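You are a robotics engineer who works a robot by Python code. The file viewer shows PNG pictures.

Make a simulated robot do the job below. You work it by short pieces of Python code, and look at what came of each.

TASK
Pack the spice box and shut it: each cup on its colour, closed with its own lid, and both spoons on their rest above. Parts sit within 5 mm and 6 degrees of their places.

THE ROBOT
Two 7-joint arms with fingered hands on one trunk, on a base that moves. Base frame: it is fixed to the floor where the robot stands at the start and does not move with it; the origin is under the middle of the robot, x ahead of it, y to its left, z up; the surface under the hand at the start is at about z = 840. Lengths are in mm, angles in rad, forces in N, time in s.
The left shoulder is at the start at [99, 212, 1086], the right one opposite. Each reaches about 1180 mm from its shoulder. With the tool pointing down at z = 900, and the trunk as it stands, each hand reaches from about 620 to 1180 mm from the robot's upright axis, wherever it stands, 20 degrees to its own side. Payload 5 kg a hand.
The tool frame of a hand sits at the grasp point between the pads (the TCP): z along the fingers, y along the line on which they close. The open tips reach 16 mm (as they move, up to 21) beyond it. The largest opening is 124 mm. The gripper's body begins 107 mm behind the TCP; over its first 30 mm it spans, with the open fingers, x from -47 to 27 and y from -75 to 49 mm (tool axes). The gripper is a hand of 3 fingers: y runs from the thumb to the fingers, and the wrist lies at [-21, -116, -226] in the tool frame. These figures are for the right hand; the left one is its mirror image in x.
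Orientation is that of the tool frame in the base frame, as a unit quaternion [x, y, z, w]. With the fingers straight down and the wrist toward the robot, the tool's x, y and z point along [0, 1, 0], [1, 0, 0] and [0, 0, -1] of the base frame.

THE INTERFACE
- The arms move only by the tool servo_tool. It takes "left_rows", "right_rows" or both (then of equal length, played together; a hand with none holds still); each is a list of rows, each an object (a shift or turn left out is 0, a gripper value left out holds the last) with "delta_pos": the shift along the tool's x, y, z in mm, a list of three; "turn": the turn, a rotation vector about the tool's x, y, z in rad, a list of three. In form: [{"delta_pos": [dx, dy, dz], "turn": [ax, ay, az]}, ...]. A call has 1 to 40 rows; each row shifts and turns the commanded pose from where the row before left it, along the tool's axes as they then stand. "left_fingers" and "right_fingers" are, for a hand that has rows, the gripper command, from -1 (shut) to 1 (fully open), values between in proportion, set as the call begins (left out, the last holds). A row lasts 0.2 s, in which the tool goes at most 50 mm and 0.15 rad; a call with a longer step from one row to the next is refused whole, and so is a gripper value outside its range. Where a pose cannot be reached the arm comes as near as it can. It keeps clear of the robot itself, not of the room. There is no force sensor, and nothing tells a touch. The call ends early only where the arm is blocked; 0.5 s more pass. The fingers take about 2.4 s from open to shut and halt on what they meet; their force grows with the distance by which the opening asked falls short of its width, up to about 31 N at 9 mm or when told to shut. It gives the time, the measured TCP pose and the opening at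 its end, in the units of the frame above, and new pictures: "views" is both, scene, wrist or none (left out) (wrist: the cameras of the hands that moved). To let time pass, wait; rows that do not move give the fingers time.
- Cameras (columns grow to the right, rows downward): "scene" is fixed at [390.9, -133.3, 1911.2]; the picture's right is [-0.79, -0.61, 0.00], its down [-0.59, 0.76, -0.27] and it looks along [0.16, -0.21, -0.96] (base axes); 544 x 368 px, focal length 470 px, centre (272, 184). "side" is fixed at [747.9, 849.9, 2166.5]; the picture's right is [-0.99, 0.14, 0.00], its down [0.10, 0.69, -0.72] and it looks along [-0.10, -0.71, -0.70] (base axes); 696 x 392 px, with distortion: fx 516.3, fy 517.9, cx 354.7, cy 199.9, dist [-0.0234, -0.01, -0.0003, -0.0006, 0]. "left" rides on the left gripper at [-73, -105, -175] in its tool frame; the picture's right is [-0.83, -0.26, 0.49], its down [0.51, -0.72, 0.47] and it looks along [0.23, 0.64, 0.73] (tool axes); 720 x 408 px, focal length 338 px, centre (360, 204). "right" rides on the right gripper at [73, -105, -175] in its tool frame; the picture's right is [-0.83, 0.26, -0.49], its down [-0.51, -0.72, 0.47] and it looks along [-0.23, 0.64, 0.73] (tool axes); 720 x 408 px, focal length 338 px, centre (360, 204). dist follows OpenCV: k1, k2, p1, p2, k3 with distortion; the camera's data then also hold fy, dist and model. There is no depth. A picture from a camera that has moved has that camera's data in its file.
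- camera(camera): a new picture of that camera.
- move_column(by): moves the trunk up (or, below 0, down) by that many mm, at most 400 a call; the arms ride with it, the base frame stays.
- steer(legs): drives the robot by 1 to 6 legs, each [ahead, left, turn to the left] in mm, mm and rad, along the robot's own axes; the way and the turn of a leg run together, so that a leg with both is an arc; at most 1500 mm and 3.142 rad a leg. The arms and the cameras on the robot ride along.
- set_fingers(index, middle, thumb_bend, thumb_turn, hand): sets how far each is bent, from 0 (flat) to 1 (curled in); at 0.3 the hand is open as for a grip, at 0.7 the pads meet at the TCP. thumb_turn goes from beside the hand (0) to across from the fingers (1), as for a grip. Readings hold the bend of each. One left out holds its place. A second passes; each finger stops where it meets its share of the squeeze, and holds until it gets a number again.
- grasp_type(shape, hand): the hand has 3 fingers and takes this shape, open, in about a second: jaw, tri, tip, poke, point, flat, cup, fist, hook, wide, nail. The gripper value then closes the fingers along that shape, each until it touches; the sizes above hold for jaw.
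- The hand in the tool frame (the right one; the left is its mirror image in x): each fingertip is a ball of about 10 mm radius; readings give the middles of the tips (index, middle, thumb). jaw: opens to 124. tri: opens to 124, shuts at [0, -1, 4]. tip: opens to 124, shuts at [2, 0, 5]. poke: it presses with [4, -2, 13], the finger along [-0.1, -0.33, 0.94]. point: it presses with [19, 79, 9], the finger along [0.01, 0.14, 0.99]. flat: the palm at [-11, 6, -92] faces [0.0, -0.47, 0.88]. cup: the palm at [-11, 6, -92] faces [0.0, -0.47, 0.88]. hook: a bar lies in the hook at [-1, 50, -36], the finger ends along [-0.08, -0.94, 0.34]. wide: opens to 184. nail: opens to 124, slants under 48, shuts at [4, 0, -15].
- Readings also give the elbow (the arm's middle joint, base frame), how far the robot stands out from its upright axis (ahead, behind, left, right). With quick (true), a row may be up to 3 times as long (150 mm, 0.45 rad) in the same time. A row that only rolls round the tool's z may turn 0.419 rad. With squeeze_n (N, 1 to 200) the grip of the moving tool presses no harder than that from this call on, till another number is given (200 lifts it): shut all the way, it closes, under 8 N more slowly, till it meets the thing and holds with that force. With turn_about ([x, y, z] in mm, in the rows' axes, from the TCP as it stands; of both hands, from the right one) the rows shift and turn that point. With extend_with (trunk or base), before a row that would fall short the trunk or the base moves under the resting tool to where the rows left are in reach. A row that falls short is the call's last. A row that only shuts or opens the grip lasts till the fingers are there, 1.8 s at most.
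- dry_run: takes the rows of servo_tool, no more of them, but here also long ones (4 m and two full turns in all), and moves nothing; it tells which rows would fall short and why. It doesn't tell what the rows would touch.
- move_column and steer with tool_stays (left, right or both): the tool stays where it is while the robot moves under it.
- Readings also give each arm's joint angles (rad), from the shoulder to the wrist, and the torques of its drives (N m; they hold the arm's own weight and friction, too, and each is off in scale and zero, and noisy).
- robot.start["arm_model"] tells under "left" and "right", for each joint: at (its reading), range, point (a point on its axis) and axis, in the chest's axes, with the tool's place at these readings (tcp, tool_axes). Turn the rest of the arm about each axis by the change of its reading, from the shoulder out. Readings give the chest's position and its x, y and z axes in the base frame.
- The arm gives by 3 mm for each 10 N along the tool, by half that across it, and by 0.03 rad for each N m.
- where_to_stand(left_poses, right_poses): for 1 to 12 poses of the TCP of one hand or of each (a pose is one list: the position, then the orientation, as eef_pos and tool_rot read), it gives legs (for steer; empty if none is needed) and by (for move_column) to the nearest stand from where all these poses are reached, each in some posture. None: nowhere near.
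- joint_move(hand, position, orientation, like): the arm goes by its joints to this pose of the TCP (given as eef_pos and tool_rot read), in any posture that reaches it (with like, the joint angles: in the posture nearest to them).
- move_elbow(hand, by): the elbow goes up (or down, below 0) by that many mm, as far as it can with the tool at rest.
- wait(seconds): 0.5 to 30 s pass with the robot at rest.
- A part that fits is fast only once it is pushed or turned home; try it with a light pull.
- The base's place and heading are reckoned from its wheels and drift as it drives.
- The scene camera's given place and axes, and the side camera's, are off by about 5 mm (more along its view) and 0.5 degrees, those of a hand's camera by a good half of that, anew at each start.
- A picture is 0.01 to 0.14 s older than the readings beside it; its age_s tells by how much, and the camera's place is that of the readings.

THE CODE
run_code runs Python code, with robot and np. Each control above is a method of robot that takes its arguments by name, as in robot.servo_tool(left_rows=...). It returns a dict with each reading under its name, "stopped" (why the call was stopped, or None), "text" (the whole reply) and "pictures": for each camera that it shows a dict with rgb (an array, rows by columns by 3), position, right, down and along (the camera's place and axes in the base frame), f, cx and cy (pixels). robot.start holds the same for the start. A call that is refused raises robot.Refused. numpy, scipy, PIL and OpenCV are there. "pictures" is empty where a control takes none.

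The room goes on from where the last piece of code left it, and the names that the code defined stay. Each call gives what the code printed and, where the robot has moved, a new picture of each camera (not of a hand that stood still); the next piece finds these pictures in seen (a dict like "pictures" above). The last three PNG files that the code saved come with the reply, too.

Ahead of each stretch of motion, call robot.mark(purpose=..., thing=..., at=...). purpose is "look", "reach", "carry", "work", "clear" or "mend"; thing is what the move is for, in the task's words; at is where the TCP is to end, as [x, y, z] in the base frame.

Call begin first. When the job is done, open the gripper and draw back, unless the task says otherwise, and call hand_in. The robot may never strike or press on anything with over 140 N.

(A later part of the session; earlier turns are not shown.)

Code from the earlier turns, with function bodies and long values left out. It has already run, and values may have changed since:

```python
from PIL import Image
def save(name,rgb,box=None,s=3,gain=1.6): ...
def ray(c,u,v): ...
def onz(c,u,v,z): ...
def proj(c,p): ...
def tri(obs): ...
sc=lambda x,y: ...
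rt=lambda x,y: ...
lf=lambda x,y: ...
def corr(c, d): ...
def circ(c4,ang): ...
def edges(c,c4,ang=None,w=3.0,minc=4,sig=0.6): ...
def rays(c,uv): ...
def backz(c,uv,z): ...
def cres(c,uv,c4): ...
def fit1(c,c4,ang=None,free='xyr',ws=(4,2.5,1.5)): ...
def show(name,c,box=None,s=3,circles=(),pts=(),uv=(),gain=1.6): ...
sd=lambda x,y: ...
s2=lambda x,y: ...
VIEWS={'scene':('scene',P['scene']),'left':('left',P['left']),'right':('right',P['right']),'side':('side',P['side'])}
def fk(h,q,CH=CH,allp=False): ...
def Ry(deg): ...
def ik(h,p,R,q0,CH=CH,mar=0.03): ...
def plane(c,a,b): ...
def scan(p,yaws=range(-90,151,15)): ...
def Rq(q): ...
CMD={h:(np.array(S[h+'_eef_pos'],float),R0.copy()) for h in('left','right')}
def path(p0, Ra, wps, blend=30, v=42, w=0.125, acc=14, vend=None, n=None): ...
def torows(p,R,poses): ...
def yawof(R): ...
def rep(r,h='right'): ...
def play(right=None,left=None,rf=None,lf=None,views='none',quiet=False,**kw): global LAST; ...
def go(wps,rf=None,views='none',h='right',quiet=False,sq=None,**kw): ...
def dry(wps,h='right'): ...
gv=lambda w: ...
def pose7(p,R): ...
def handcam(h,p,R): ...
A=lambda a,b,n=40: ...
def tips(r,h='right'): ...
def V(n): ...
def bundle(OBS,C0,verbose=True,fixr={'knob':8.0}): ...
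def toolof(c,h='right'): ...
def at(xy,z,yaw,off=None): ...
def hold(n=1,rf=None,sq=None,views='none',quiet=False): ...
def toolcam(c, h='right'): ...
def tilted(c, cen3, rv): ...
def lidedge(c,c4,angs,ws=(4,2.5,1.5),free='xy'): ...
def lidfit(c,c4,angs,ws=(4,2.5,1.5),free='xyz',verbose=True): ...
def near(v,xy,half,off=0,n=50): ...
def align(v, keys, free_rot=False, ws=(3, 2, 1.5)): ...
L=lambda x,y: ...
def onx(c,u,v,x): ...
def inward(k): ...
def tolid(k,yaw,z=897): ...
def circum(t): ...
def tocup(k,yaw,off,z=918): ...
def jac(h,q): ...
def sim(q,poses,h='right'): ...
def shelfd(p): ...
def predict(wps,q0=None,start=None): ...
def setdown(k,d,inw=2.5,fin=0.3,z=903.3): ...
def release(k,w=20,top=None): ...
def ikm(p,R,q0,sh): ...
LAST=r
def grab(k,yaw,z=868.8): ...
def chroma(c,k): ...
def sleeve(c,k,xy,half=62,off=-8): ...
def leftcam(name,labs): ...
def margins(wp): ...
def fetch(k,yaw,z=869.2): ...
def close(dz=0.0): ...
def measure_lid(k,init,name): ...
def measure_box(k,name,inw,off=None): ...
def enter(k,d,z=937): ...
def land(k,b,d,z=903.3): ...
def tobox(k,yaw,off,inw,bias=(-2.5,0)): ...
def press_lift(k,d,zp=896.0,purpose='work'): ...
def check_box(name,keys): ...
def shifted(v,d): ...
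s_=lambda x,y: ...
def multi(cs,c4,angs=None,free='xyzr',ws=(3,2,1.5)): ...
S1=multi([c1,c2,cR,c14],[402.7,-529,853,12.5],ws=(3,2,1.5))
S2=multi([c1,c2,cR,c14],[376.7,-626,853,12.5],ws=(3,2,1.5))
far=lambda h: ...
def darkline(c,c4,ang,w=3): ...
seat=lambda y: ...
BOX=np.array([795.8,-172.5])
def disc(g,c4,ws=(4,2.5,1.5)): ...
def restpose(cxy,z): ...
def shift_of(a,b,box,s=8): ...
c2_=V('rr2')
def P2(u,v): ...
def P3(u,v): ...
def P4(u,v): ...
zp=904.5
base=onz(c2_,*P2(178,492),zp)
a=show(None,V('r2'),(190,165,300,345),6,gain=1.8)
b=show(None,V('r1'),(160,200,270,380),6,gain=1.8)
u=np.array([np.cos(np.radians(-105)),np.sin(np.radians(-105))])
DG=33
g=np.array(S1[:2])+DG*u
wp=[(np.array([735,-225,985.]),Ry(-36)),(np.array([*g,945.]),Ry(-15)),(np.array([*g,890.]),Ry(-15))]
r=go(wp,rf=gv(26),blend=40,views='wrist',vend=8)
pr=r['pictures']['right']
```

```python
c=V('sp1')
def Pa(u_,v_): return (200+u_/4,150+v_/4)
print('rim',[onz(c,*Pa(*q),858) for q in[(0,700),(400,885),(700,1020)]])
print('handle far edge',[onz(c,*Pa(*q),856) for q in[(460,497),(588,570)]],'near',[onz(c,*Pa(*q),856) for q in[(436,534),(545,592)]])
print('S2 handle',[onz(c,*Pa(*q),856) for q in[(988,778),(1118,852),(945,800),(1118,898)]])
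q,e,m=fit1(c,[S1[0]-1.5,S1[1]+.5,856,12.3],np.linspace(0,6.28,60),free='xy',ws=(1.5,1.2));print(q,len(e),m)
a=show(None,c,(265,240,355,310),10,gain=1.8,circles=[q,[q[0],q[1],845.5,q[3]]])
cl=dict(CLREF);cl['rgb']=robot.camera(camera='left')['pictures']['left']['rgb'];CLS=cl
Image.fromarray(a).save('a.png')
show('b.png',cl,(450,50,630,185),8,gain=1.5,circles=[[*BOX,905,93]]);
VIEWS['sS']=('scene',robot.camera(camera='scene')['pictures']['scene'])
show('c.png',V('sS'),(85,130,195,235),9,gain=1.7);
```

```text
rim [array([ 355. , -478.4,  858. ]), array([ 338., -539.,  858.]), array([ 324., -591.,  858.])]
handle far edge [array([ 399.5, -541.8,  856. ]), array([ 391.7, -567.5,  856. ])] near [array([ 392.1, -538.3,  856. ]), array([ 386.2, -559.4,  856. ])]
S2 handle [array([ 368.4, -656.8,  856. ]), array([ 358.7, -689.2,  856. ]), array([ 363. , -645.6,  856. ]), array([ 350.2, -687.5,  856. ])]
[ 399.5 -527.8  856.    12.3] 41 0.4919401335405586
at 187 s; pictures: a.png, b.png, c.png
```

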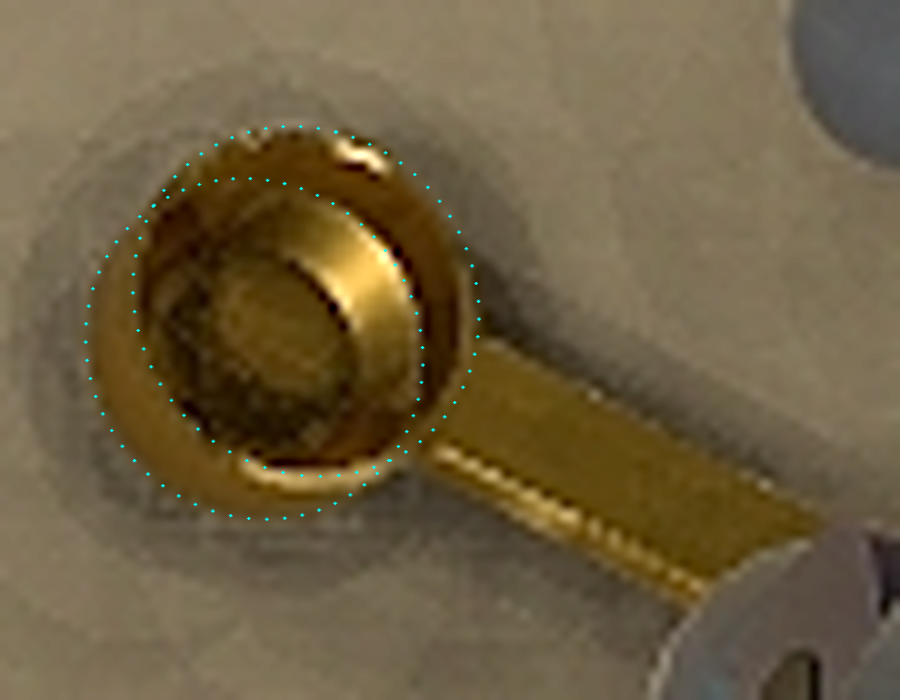

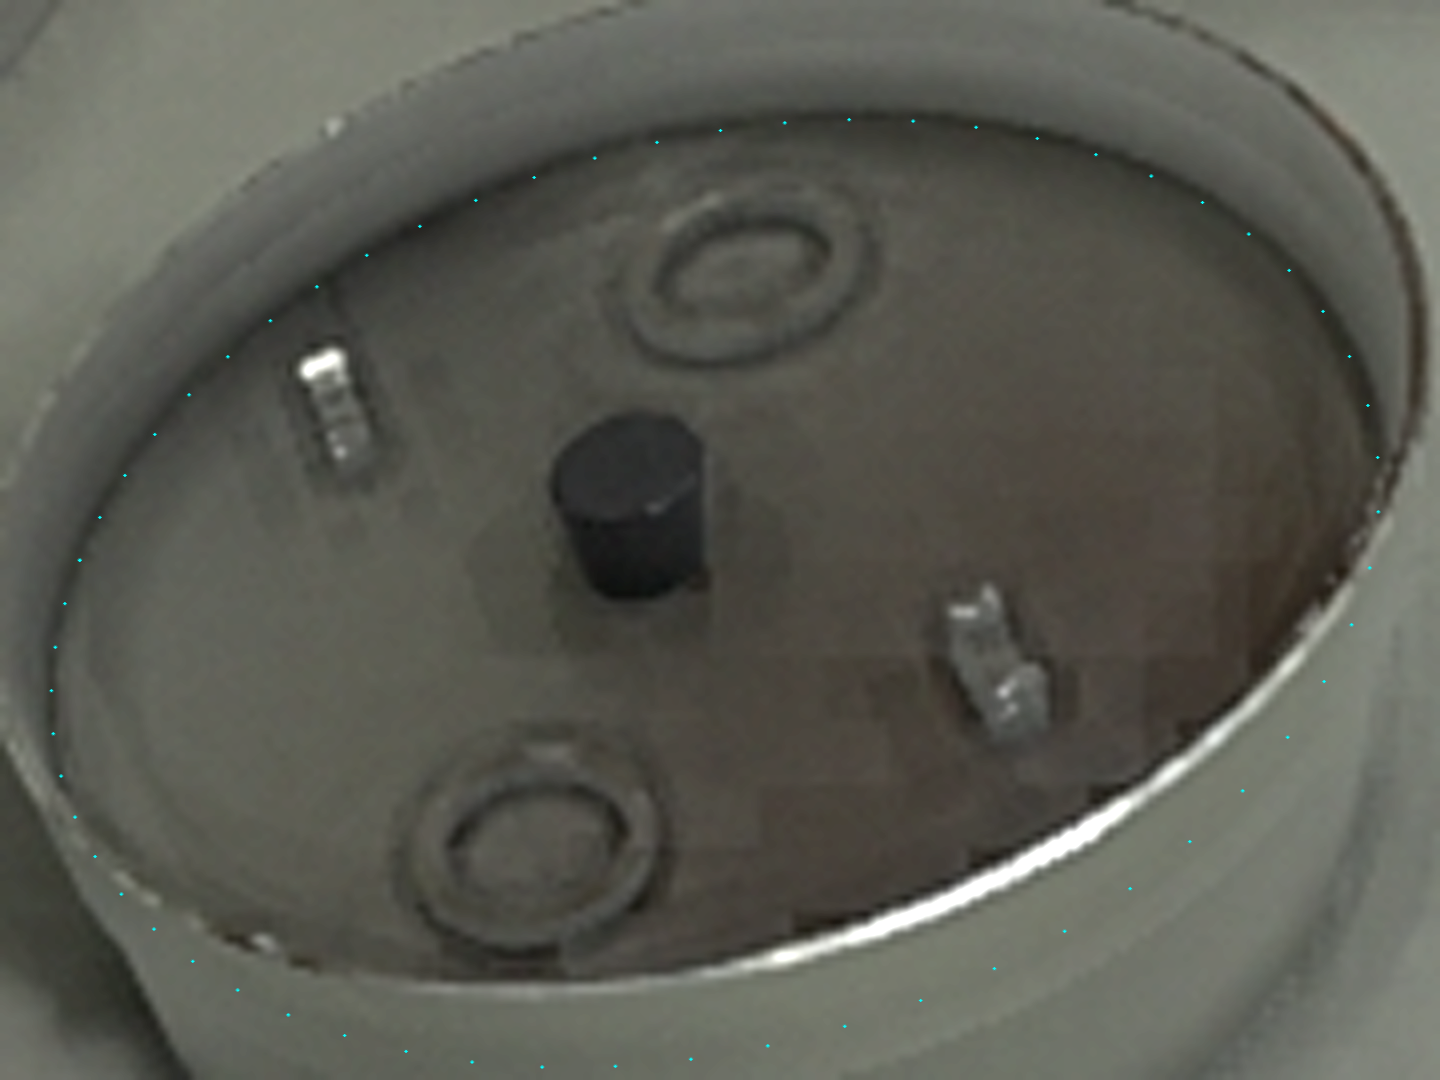

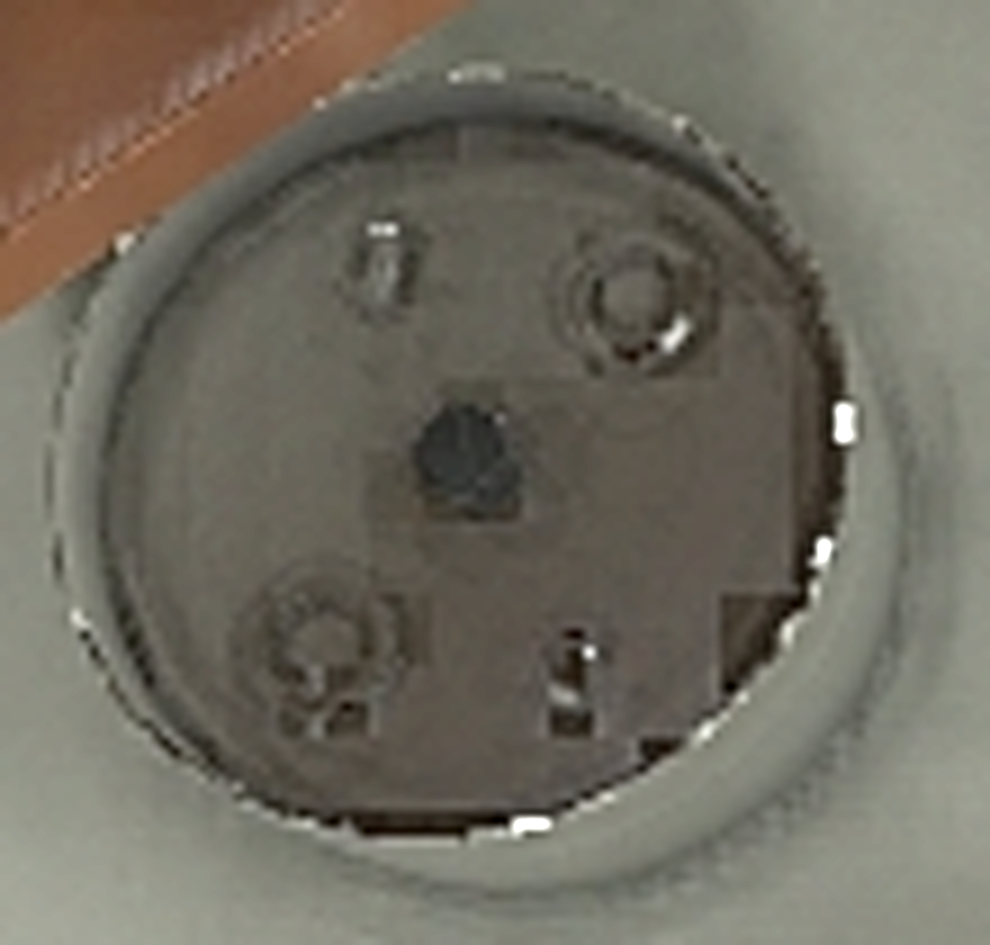

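```python
hd=-105.8;u=np.array([np.cos(np.radians(hd)),np.sin(np.radians(hd))])
pt,Rt=toolof(VIEWS['sp1'][1]);print(pt)
tgt=q[:2]+DG*u
g1=CMD['right'][0][:2]+(tgt-pt[:2])+[0.6,0];print(tgt,g1)
YS=hd+90
tq0=np.array(LAST['right_joint torques'])
r=go([(np.array([*g1,874.]),Ry(YS)),(np.array([*g1,862.]),Ry(YS))],v=9,acc=4,vend=2,blend=5,views='wrist')
print(np.array(r['right_joint torques'])-tq0)
pr=r['pictures']['right'];VIEWS['sp1b']=('right',pr);c=V('sp1b')
q1,e,m=fit1(c,q,np.linspace(0,6.28,60),free='xy',ws=(2,1.5,1.2));pt,Rt=toolof(pr);print(q1,len(e),m,'in tool',Rt.T@(q1[:3]-pt))
show('a.png',c,(250,190,430,360),6,gain=1.7,circles=[q1,[q1[0],q1[1],845.5,q1[3]]]);
```

```text
[ 392.9 -559.6  891.3]
[ 390.5 -559.6] [ 390.9 -560. ]
right t=188.8 stop=None pos=[ 391.3 -559.6  862.5] err=[0.4 0.4 0.5] rot err=[ 0.2  0.1 -0.3] yaw=-16.1 w=25.7 tips=[[7.5, 23.2, 5.4], [-16.1, 22.8, 4.5], [-0.2, -23.8, 3.7]] elbow=[-62.5, -467.7, 810.8] q=[0.061, 0.768, 1.199, 2.229, 1.129, -1.637, 0.112]
[-0.5 -1.5  0.6  1.  -0.  -0.   0. ]
[ 399.2 -528.5  856.    12.3] 44 0.4166568823210507 in tool [33.1  0.   5.9]
at 189 s; pictures: scene, right, side, a.png
```

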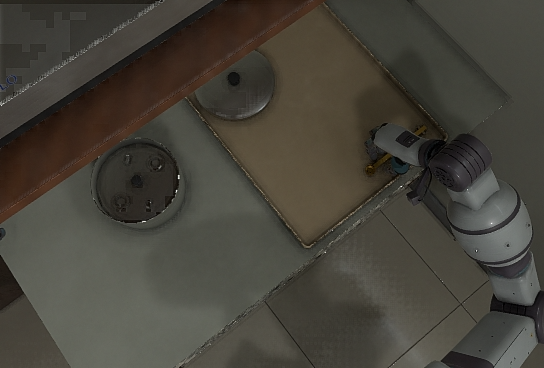

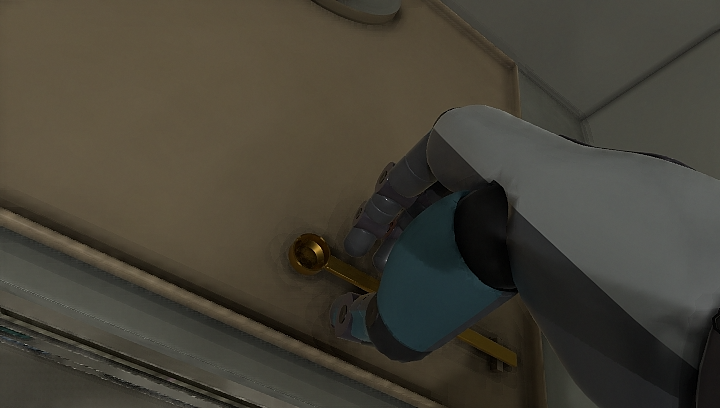

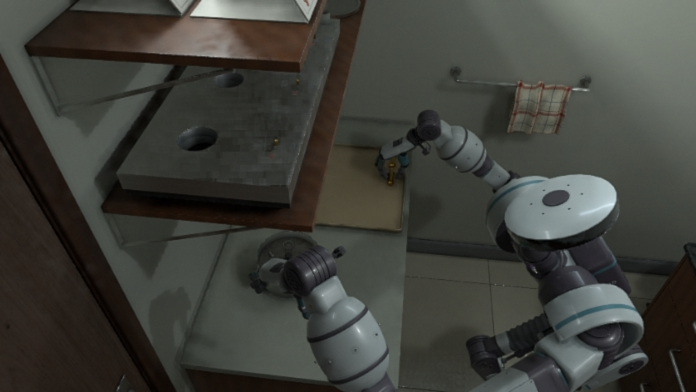

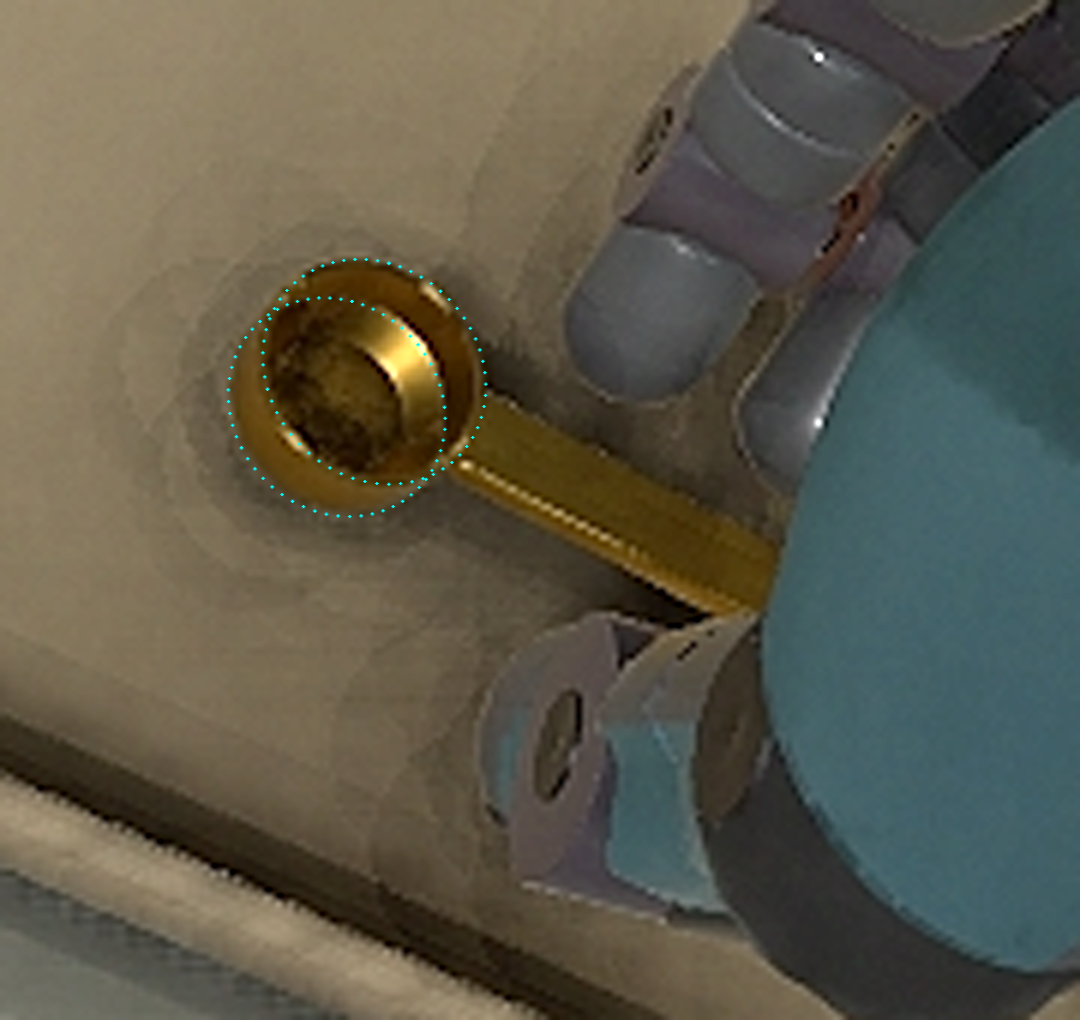

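```python
pc,Rc=CMD['right']
r=play(right=[(pc-[0,0,0.6],Rc),(pc-[0,0,1],Rc),(pc-[0,0,1],Rc),(pc-[0,0,1],Rc)],rf=-1,squeeze_n=7,views='wrist')
print(np.array(r['right_joint torques'])-tq0, r['right_bend'])
pr=r['pictures']['right'];VIEWS['sp1c']=('right',pr);c=V('sp1c')
q2,e,m=fit1(c,q1,np.linspace(0,6.28,60),free='xy',ws=(2,1.5,1.2));pt,Rt=toolof(pr);print(q2,len(e),m,'in tool',Rt.T@(q2[:3]-pt))
show('a.png',c,(250,190,430,360),6,gain=1.7,circles=[q2,[q2[0],q2[1],845.5,q2[3]]]);
```

```text
right t=190.8 stop=None pos=[ 391.7 -559.9  861.3] err=[0.8 0.1 0.3] rot err=[ 0.2  0.1 -0.3] yaw=-16.1 w=6.9 tips=[[7.8, 12.5, 5.1], [-15.7, 12.1, 4.5], [0.5, -13.5, 3.1]] elbow=[-61.7, -468.4, 811.8] q=[0.059, 0.766, 1.197, 2.229, 1.127, -1.635, 0.11]
[-1.  -0.8  0.5  0.1  0.1 -0.   0. ] [0.68, 0.68, 0.67, 1.0]
[ 399.7 -527.6  856.    12.3] 46 0.33275266436163414 in tool [33.4 -0.6  4.7]
at 191 s; pictures: scene, right, side, a.png
```

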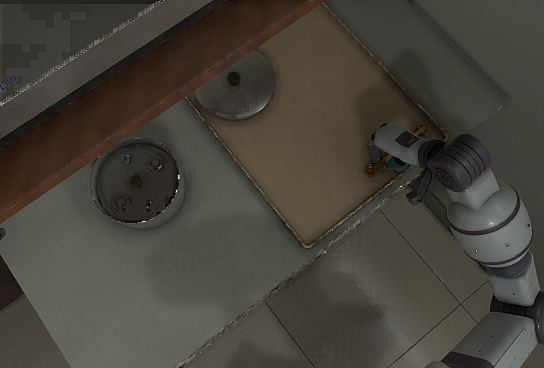

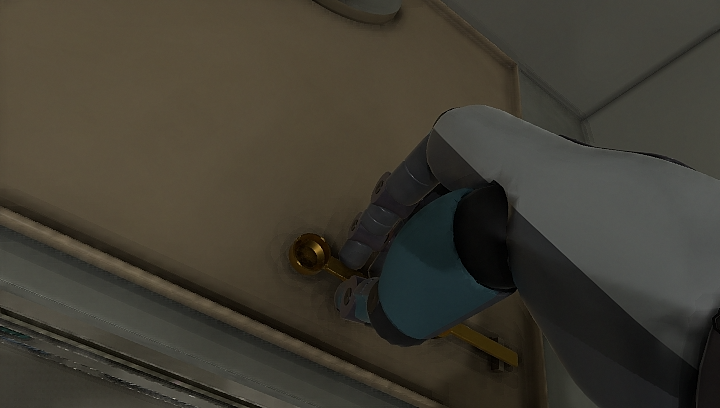

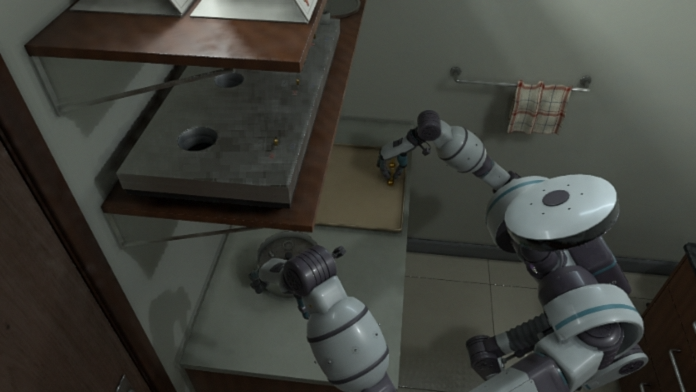

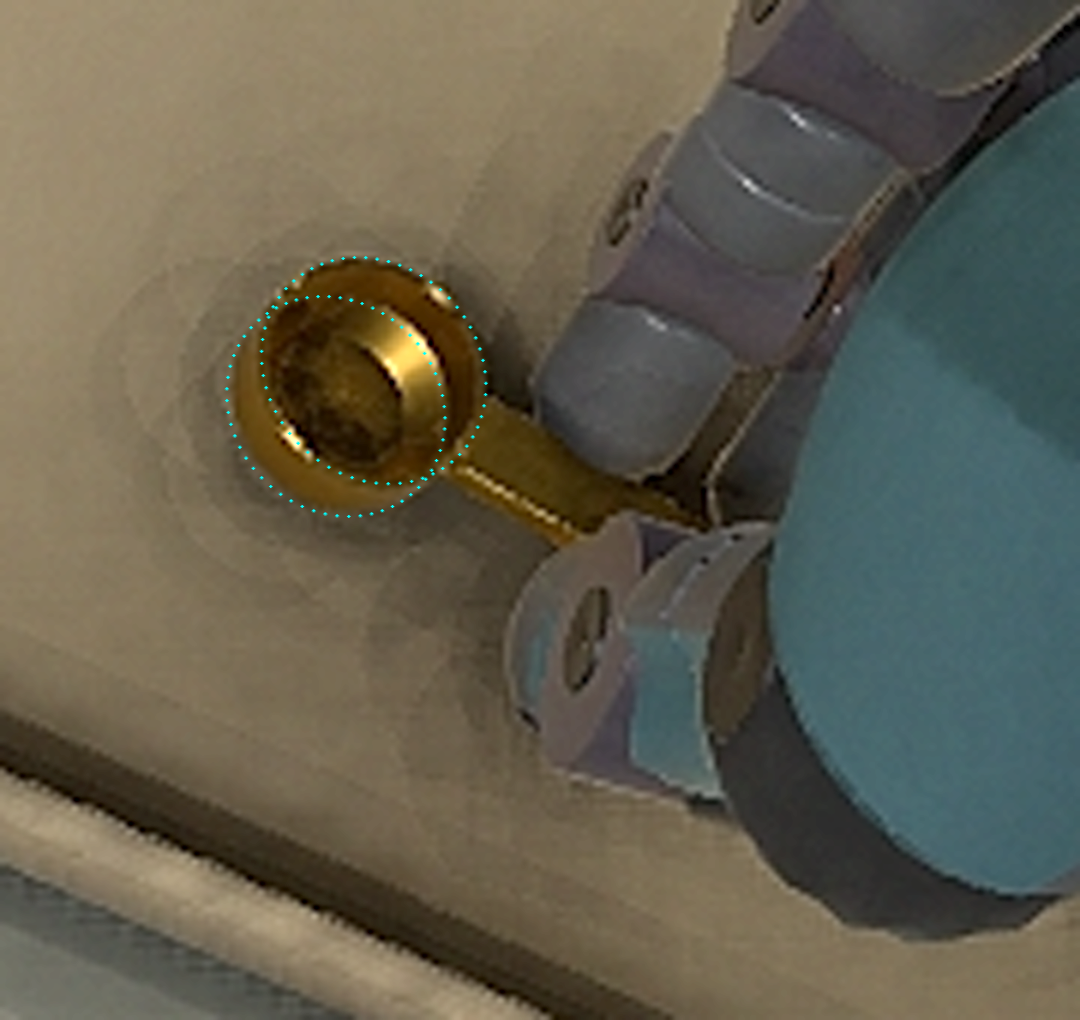

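```python
robot.mark(purpose='carry',thing='first spoon',at=[768,-130,921])
pc,Rc=CMD['right'];prc=pr
r=play(right=[(pc+[0,0,dz],Rc) for dz in(2,7,15,23,30)],views='wrist')
pr=r['pictures']['right'];VIEWS['sp1d']=('right',pr)
print(shift_of(prc,pr,(293,236,328,272)))
tc=toolcam(pr)
show('a.png',tc,(250,190,430,360),6,gain=1.7,circles=[[33.4,-0.6,4.7,12.3],[33.4,-0.6,15.2,12.3]]);
```

```text
right t=192.3 stop=None pos=[ 390.8 -559.9  890.7] err=[-0.1  0.1 -0.3] rot err=[ 0.2 -0.  -0.3] yaw=-16.1 w=6.9 tips=[[7.8, 12.5, 5.1], [-15.7, 12.1, 4.5], [0.5, -13.5, 3.1]] elbow=[-48.7, -483.0, 823.0] q=[0.07, 0.812, 1.241, 2.227, 1.168, -1.682, 0.136]
([0.12, -0.12], 0.92)
at 192 s; pictures: scene, right, side, a.png
```

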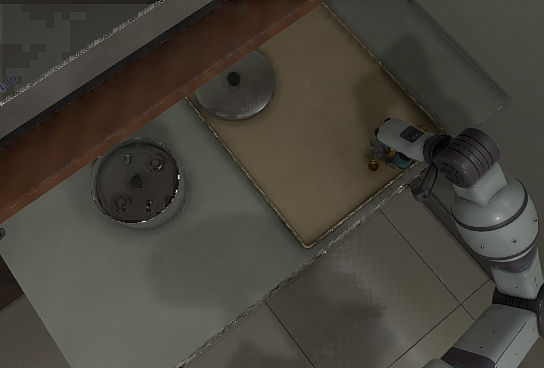

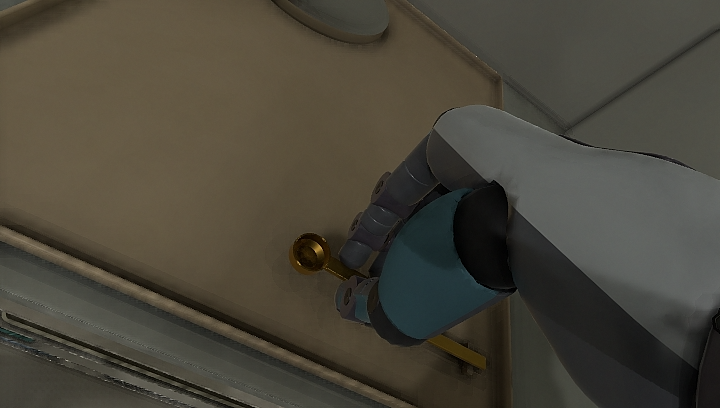

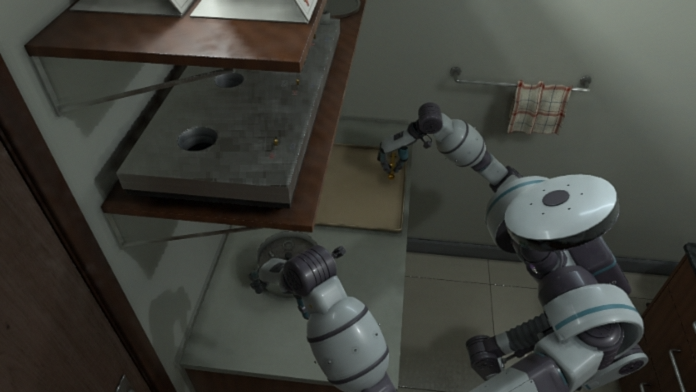

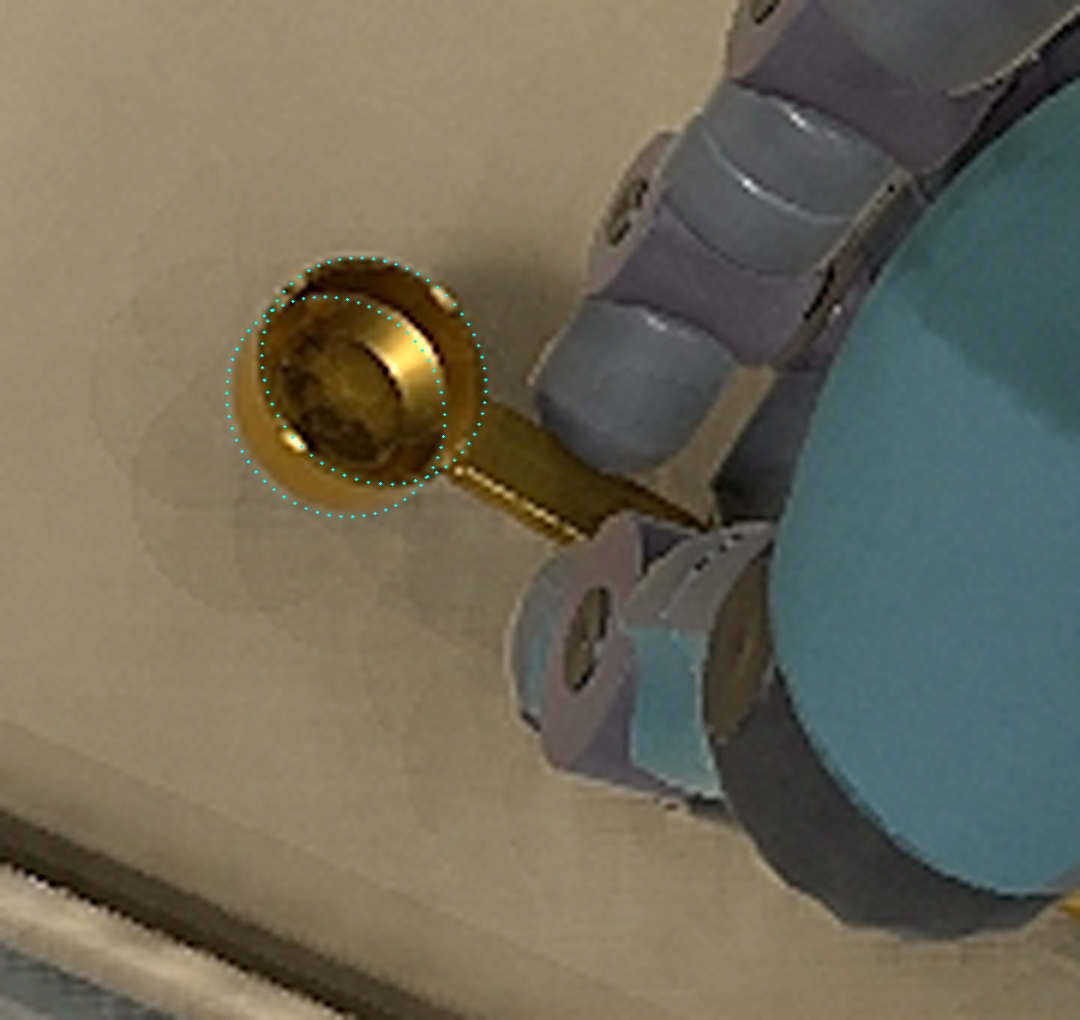

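```python
def Pc(u_,v_): return (250+u_/6,190+v_/6)
print('in hand far',[onz(tc,*Pc(*q_),5.7) for q_ in[(492,400),(715,525)]],'near',[onz(tc,*Pc(*q_),5.7) for q_ in[(458,468),(575,535)]])
def PL(u_,v_): return (450+u_/8,50+v_/8)
cl=CLS
kn,e,m=fit1(cl,[*BOX,926,10],np.linspace(0,6.28,50),free='xyr',ws=(2.5,1.5));print('knob',kn,len(e),m)
print('rings guess',onz(cl,*PL(537,842),909.5),onz(cl,*PL(745,265),909.5))
print('forks',onz(cl,*PL(975,598),918.5),onz(cl,*PL(1018,680),918.5),onz(cl,*PL(323,362),918.5),onz(cl,*PL(345,432),918.5))
c2_=V('rr2');c3_=V('rr3')
for cc in(c2_,c3_):
    ri,e,m=fit1(cc,[795,-116,909.5,13.6],np.linspace(0,6.28,60),free='xyr',ws=(3,2,1.5));print('ring',ri,len(e),m)
kn3,e,m=fit1(c3_,[*(BOX-[1.5,0]),926,10],np.linspace(0,6.28,50),free='xyr',ws=(3,2,1.5));print('knob3',kn3,len(e),m)
print('fork1 rr3',[onz(c3_,*P3(*q_),918) for q_ in[(878,522),(903,485),(843,418),(815,457),(1010,313),(978,215)]])
print('fork2 rr3',[onz(c3_,*P4(*q_),918) for q_ in[(1558,190),(1600,232),(1583,255),(1540,210),(1410,325),(1450,378)]])
a=show(None,c3_,(210,285,285,360),10,gain=2,circles=[ri,[*ri[:3],19]]);b=show(None,c3_,(295,260,370,335),10,gain=2,circles=[kn3])
Image.fromarray(np.hstack([a,b])).save('a.png')
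```

```text
in hand far [array([20.5,  3.2,  5.7]), array([-8.1,  3.1,  5.7])] near [array([21.2, -5.7,  5.7]), array([ 6.8, -6.1,  5.7])]
knob [ 795.5 -174.   926.    10.7] 46 0.17952776573964982
rings guess [ 795.6 -116.   909.5] [ 793.2 -229.8  909.5]
forks [ 745.9 -155.8  918.5] [ 738.  -141.7  918.5] [ 852.  -204.3  918.5] [ 843.7 -188.7  918.5]
ring [ 793.5 -116.9  909.5   13.4] 47 0.16933278868520346
ring [ 794.5 -115.1  909.5   14. ] 30 0.42128698878728227
knob3 [ 791.6 -173.7  926.    10.7] 33 0.14603032208062217
fork1 rr3 [array([ 731.4, -143.1,  918. ]), array([ 732.7, -145.3,  918. ]), array([ 737.7, -142.7,  918. ]), array([ 736.3, -140.2,  918. ]), array([ 739.3, -155.8,  918. ]), array([ 745.5, -155.6,  918. ])]
fork2 rr3 [array([ 850.8, -204.2,  918. ]), array([ 846.4, -206.9,  918. ]), array([ 844.5, -204.4,  918. ]), array([ 849.1, -201.8,  918. ]), array([ 840.4, -185.6,  918. ]), array([ 835.3, -187.6,  918. ])]
at 192 s; pictures: a.png
```

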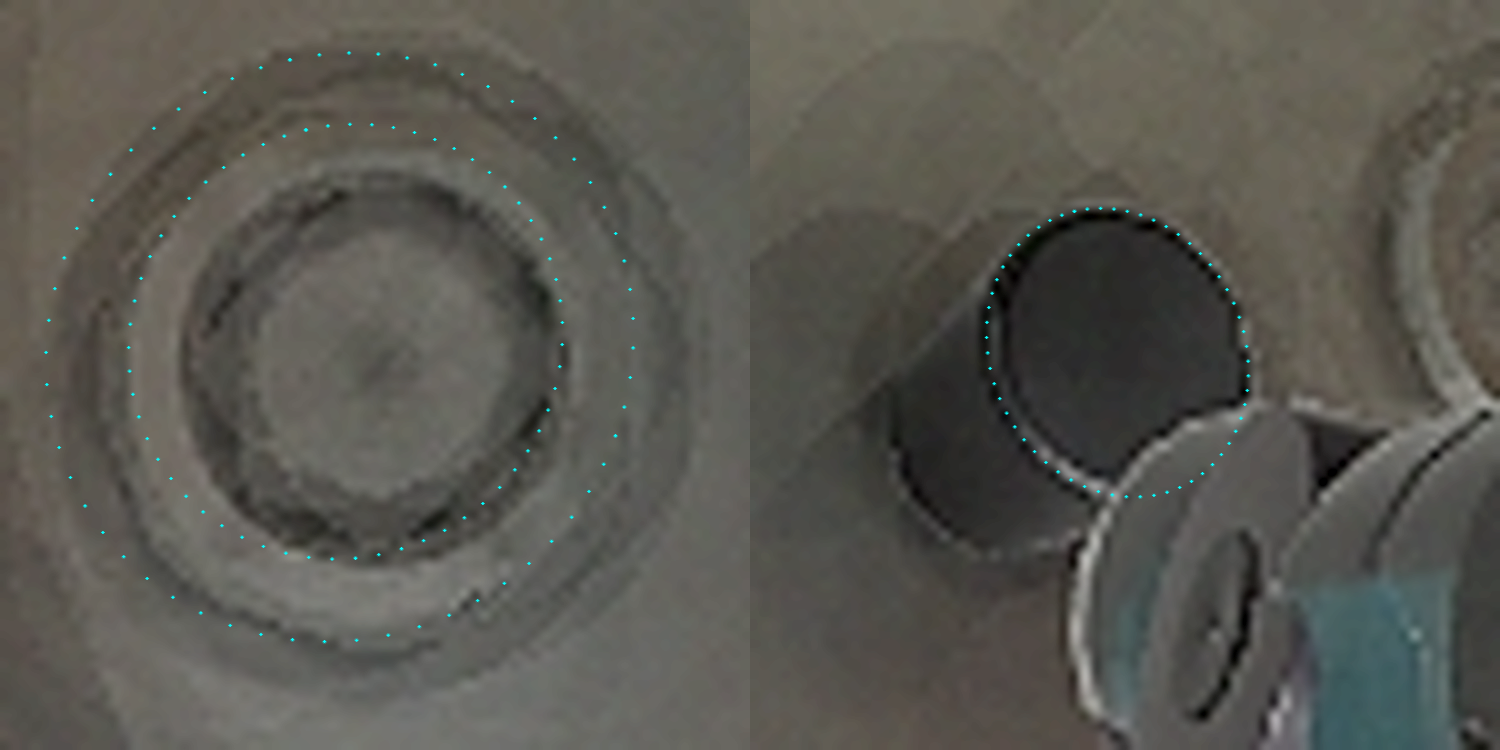

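```python
RC=np.array([794.8,-172.9]);RING=np.array([1.15,57.0]);FORK=np.array([-52.8,23.85])
BOWL=np.array([33.4,-0.6,0])
p1,R1=at(RC+RING+[-2.6,0.7],937,-58.5,BOWL);print(p1)
up=lambda p_,z:np.array([p_[0],p_[1],z])
pc,Rc=CMD['right']
wp=[(up(pc+[15,15,0],955),Ry(-18)),(up(p1,990),R1),(p1,R1)]
margins(wp);dry(wp)
robot.mark(purpose='carry',thing='first spoon',at=[p1[0],p1[1],921])
r=go(wp,blend=[40,25],v=38,acc=10,vend=5,views='wrist')
pr=r['pictures']['right'];VIEWS['sp1e']=('right',pr)
cl=dict(CLREF);cl['rgb']=robot.camera(camera='left')['pictures']['left']['rgb']
show('a.png',cl,(470,70,630,190),8,gain=1.6);
tc=toolcam(pr);show('b.png',tc,(230,190,460,380),5,gain=1.8,circles=[[33.4,-0.6,4.7,12.3]]);
```

```text
[ 765.2 -133.2  937. ]
margin [0.85, 0.07, 1.3, 0.16, 1.4, 0.24, 0.86] shelf 136 end [-0.3, 2.5, 0.89, 1.89, 1.42, -1.52, 2.14]
every row is in reach
right fingertips at the last pose, as now bent (base frame): [[779.0, -141.0, 932.0], [758.0, -153.0, 932.0], [759.0, -122.0, 934.0]]
right t=197.3 stop=None pos=[ 765.6 -134.2  936.7] err=[ 0.4 -1.  -0.3] rot err=[ 0.2 -0.2  0.1] yaw=-58.4 w=7.7 tips=[[7.8, 12.5, 5.1], [-16.1, 12.3, 4.0], [0.5, -13.5, 3.1]] elbow=[433.7, -391.1, 1287.1] q=[-0.351, 2.457, 0.965, 1.897, 1.381, -1.574, 2.129]
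at 197 s; pictures: scene, right, side, a.png, b.png
```

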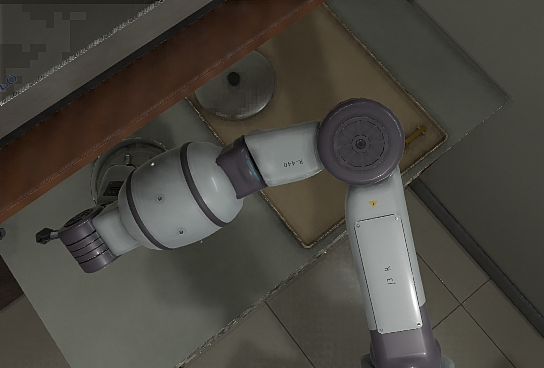

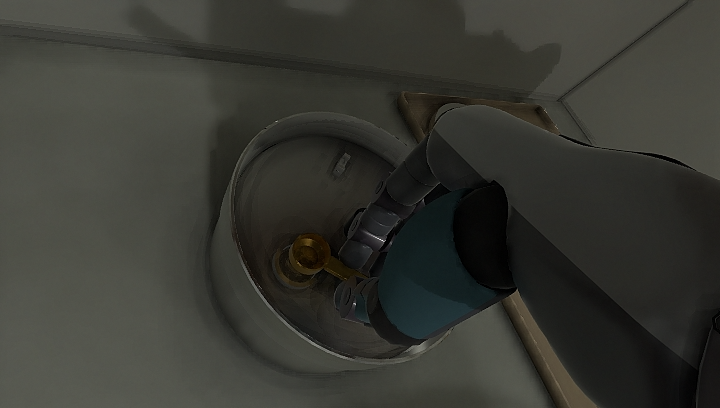

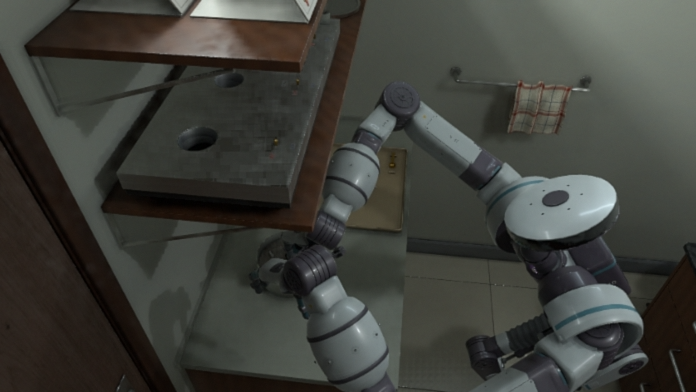

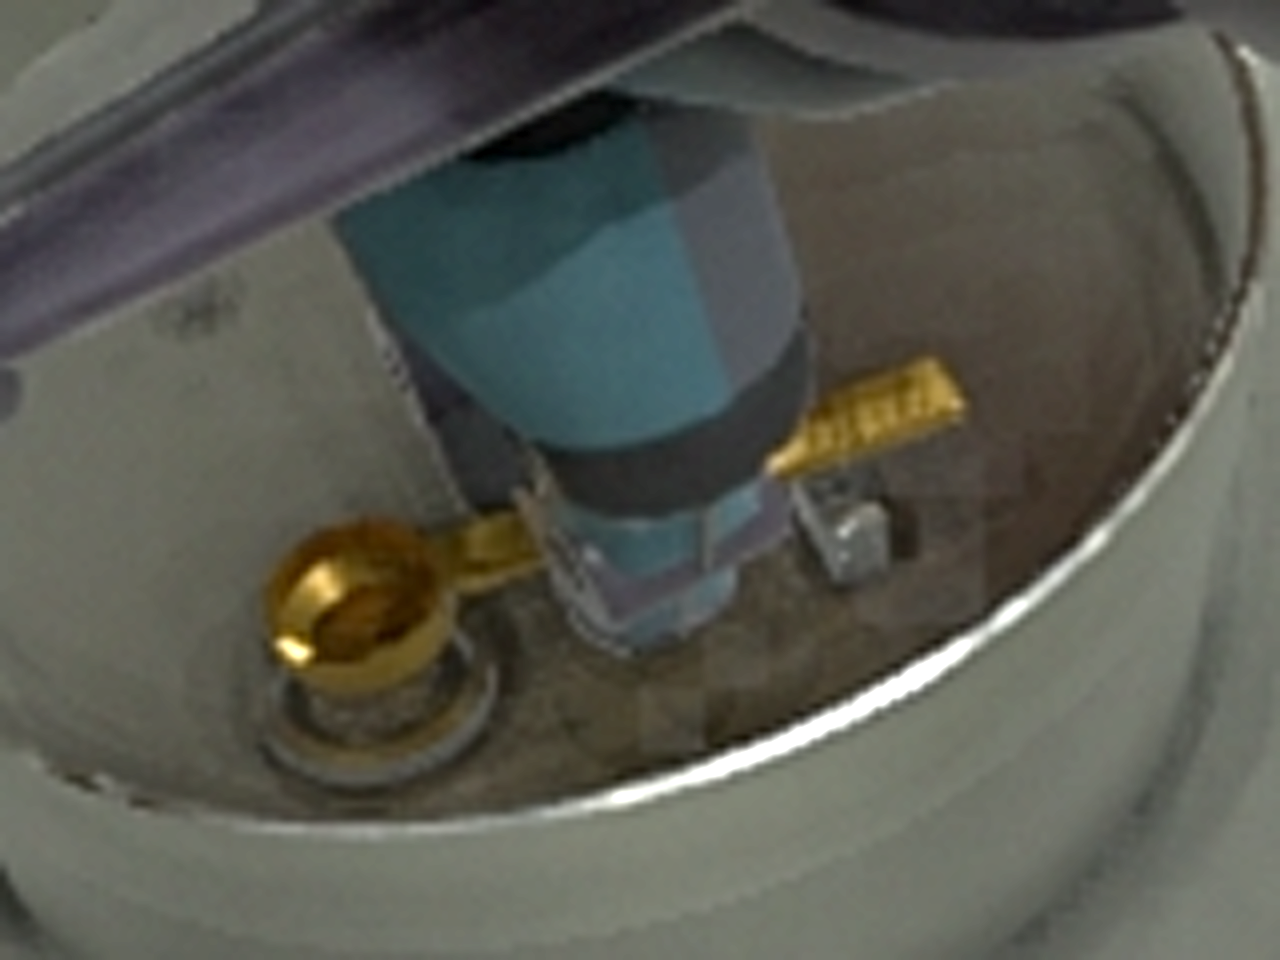

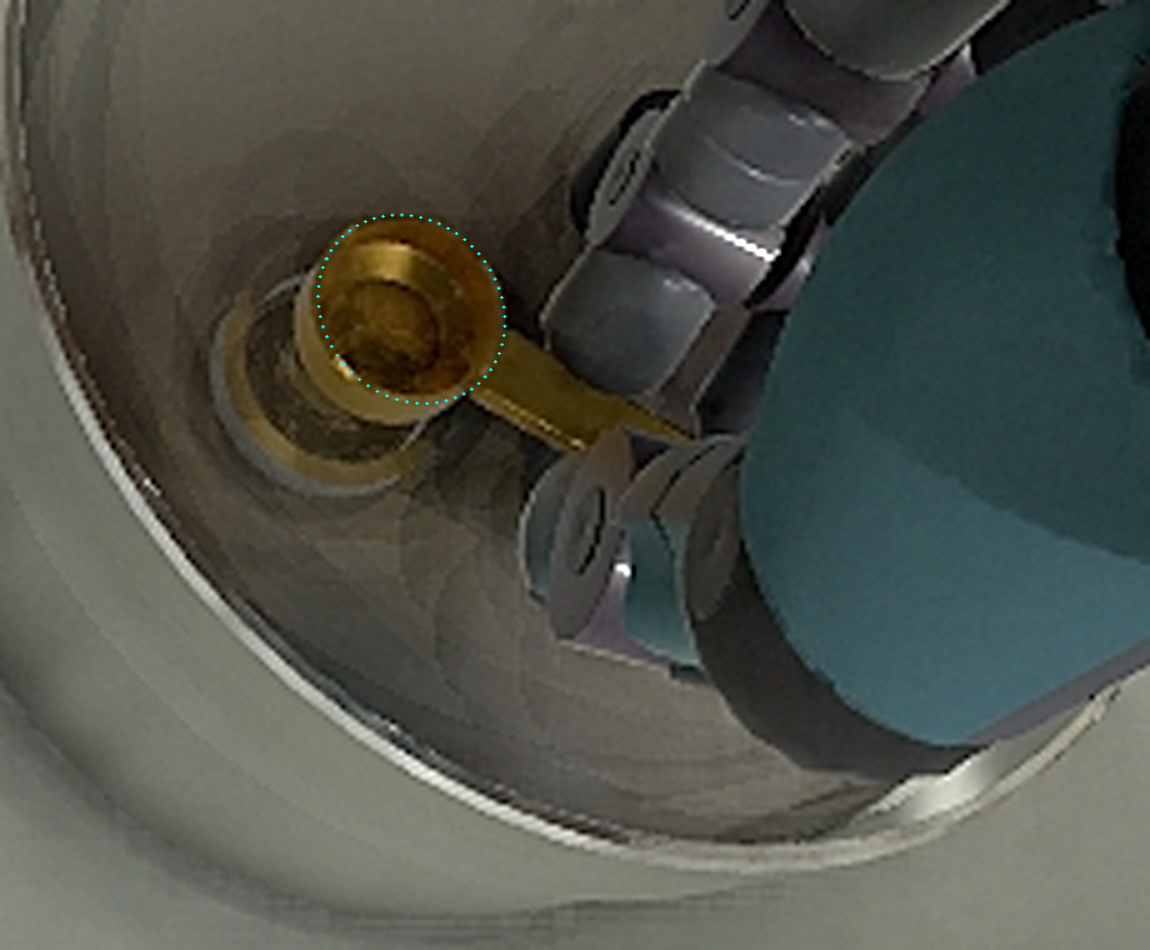

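```python
c=V('sp1e');pt,Rt=toolof(pr);bw=pt+Rt@[33.4,-0.6,4.7];print('tool',pt,'bowl',bw)
# reference: ring radii from rr2
for rr_,z_ in((13.4,909.5),(17.6,909.5)):
    ri,e,m=fit1(V('rr2'),[793.5,-116.9,z_,rr_],np.linspace(0,6.28,60),free='xyr',ws=(2,1.5));print('rr2',ri,len(e),m)
rs=[]
for rr_,z_ in((13.4,909.5),(17.8,909.5)):
    ri,e,m=fit1(c,[bw[0],bw[1],z_,rr_],near(c,bw,80),free='xy',ws=(2.5,1.5));print('now',ri,len(e),m,'bowl-ring',bw[:2]-ri[:2]);rs.append(ri)
qb,eb,mb=fit1(c,[*BOX,932.3,96.5],np.linspace(0,6.28,160),free='xy',ws=(4,2,1.5));print('rim',qb,len(eb),mb,' bowl-ring via rim',bw[:2]-(qb[:2]-BOX+RC+RING))
def Pd(u_,v_): return (470+u_/8,70+v_/8)
bl,e,m=fit1(cl,[*(RC+RING),932.5,12.3],near(cl,RC+RING,110,off=180),free='xy',ws=(2.5,1.5));print('left bowl',bl,len(e),m,bl[:2]-RC-RING)
un=np.array([np.cos(np.radians(-148.5)),np.sin(np.radians(-148.5))]);nn=np.array([-un[1],un[0]])
for q_ in[(935,358),(966,402),(812,407),(790,468),(442,533),(520,507)]:
    w_=onz(cl,*Pd(*q_),931.7)[:2]-RC-RING;print(q_,round(w_@un,1),round(w_@nn,1))
a=show(None,c,(262,225,340,300),10,gain=2,circles=rs);b=show(None,cl,(495,120,545,175),750/55,gain=1.8,circles=[bl,[*(RC+RING),909.5,17.8]])
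Image.fromarray(np.hstack([a,b[:750]])).save('a.png')
```

```text
tool [ 764.7 -134.9  937.4] bowl [ 792.9 -116.9  932.9]
rr2 [ 793.4 -116.9  909.5   13.4] 48 0.15192398260305856
rr2 [ 793.6 -116.5  909.5   17.9] 26 0.41859890556040613
now [ 793.9 -117.1  909.5   13.4] 48 0.1635140154746495 bowl-ring [-1.1  0.2]
now [ 793.2 -116.4  909.5   17.8] 35 0.30592975227338537 bowl-ring [-0.4 -0.5]
rim [ 793.4 -173.   932.3   96.5] 87 0.23552452411650981  bowl-ring via rim [-0.7 -0.5]
left bowl [ 795.3 -116.5  932.5   12.3] 42 0.23481475230435586 [-0.7 -0.6]
(935, 358) 76.9 3.4
(966, 402) 77.1 -5.5
(812, 407) 61.6 2.8
(790, 468) 55.8 -5.8
(442, 533) 14.1 4.8
(520, 507) 24.5 4.3
at 197 s; pictures: a.png
```

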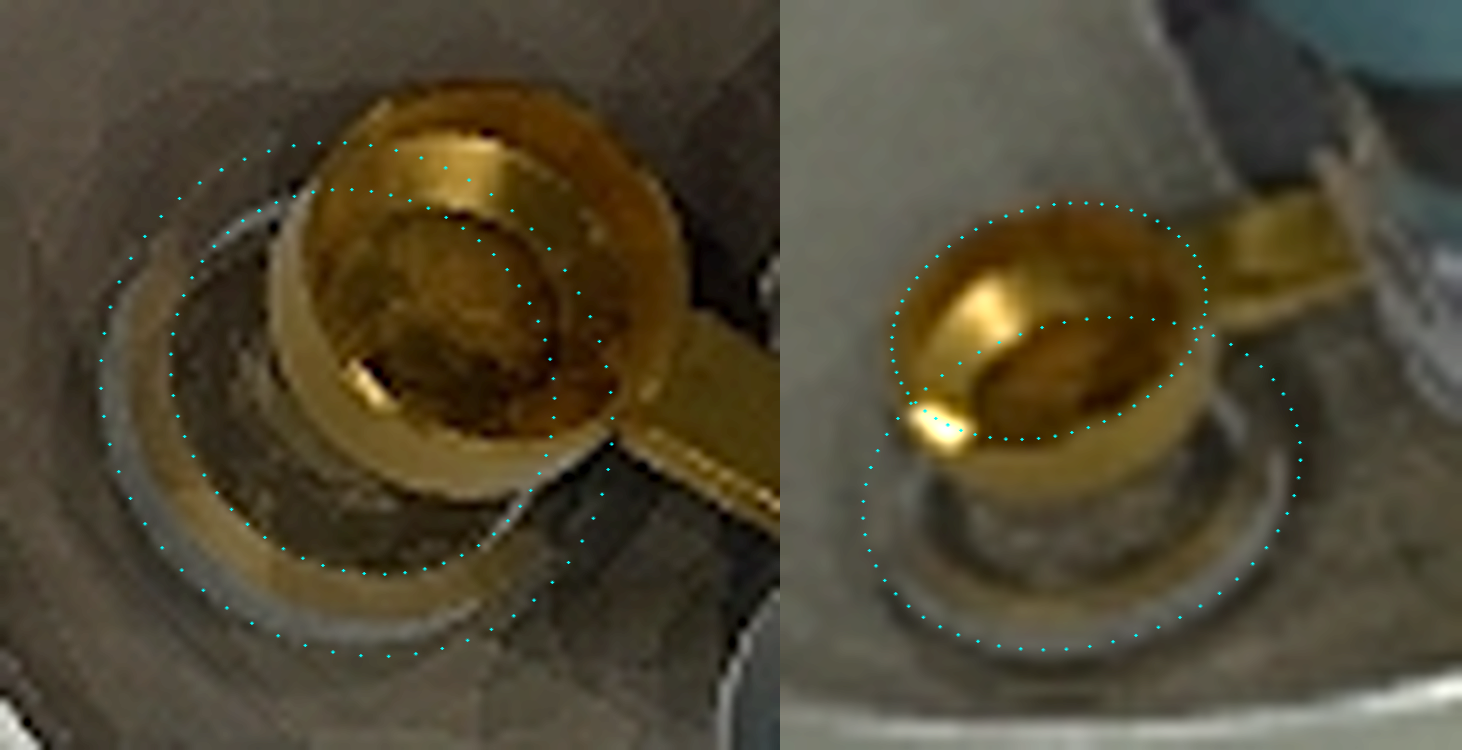

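```python
tg=RC+RING+[-2.6,0.7]+[0.7,0.4]
tq0=np.array(LAST['right_joint torques'])
r=go([at(tg,930,-58,BOWL),at(tg,920.3,-58,BOWL)],v=5,acc=3,vend=1.2,blend=2,views='wrist')
print(np.array(r['right_joint torques'])-tq0)
pr=r['pictures']['right'];VIEWS['sp1f']=('right',pr)
cl=dict(CLREF);cl['rgb']=robot.camera(camera='left')['pictures']['left']['rgb']
show('a.png',cl,(470,70,630,190),8,gain=1.6,circles=[[*(RC+RING),915.5,12.3]]);
tc=toolcam(pr);show('b.png',tc,(250,190,430,360),6,gain=1.9,circles=[[33.4,-0.6,4.7,12.3]]);
```

```text
right t=198.5 stop=None pos=[ 766.1 -134.2  920.5] err=[ 0.1 -1.2  0.2] rot err=[ 0.3 -0.  -0.4] yaw=-58.4 w=7.7 tips=[[7.8, 12.5, 5.1], [-16.1, 12.3, 4.0], [0.5, -13.5, 3.1]] elbow=[439.1, -388.2, 1284.3] q=[-0.368, 2.463, 0.955, 1.899, 1.365, -1.559, 2.145]
[-1.4  0.9 -0.5  0.8  0.1  0.1  0. ]
at 199 s; pictures: scene, right, side, a.png, b.png
```

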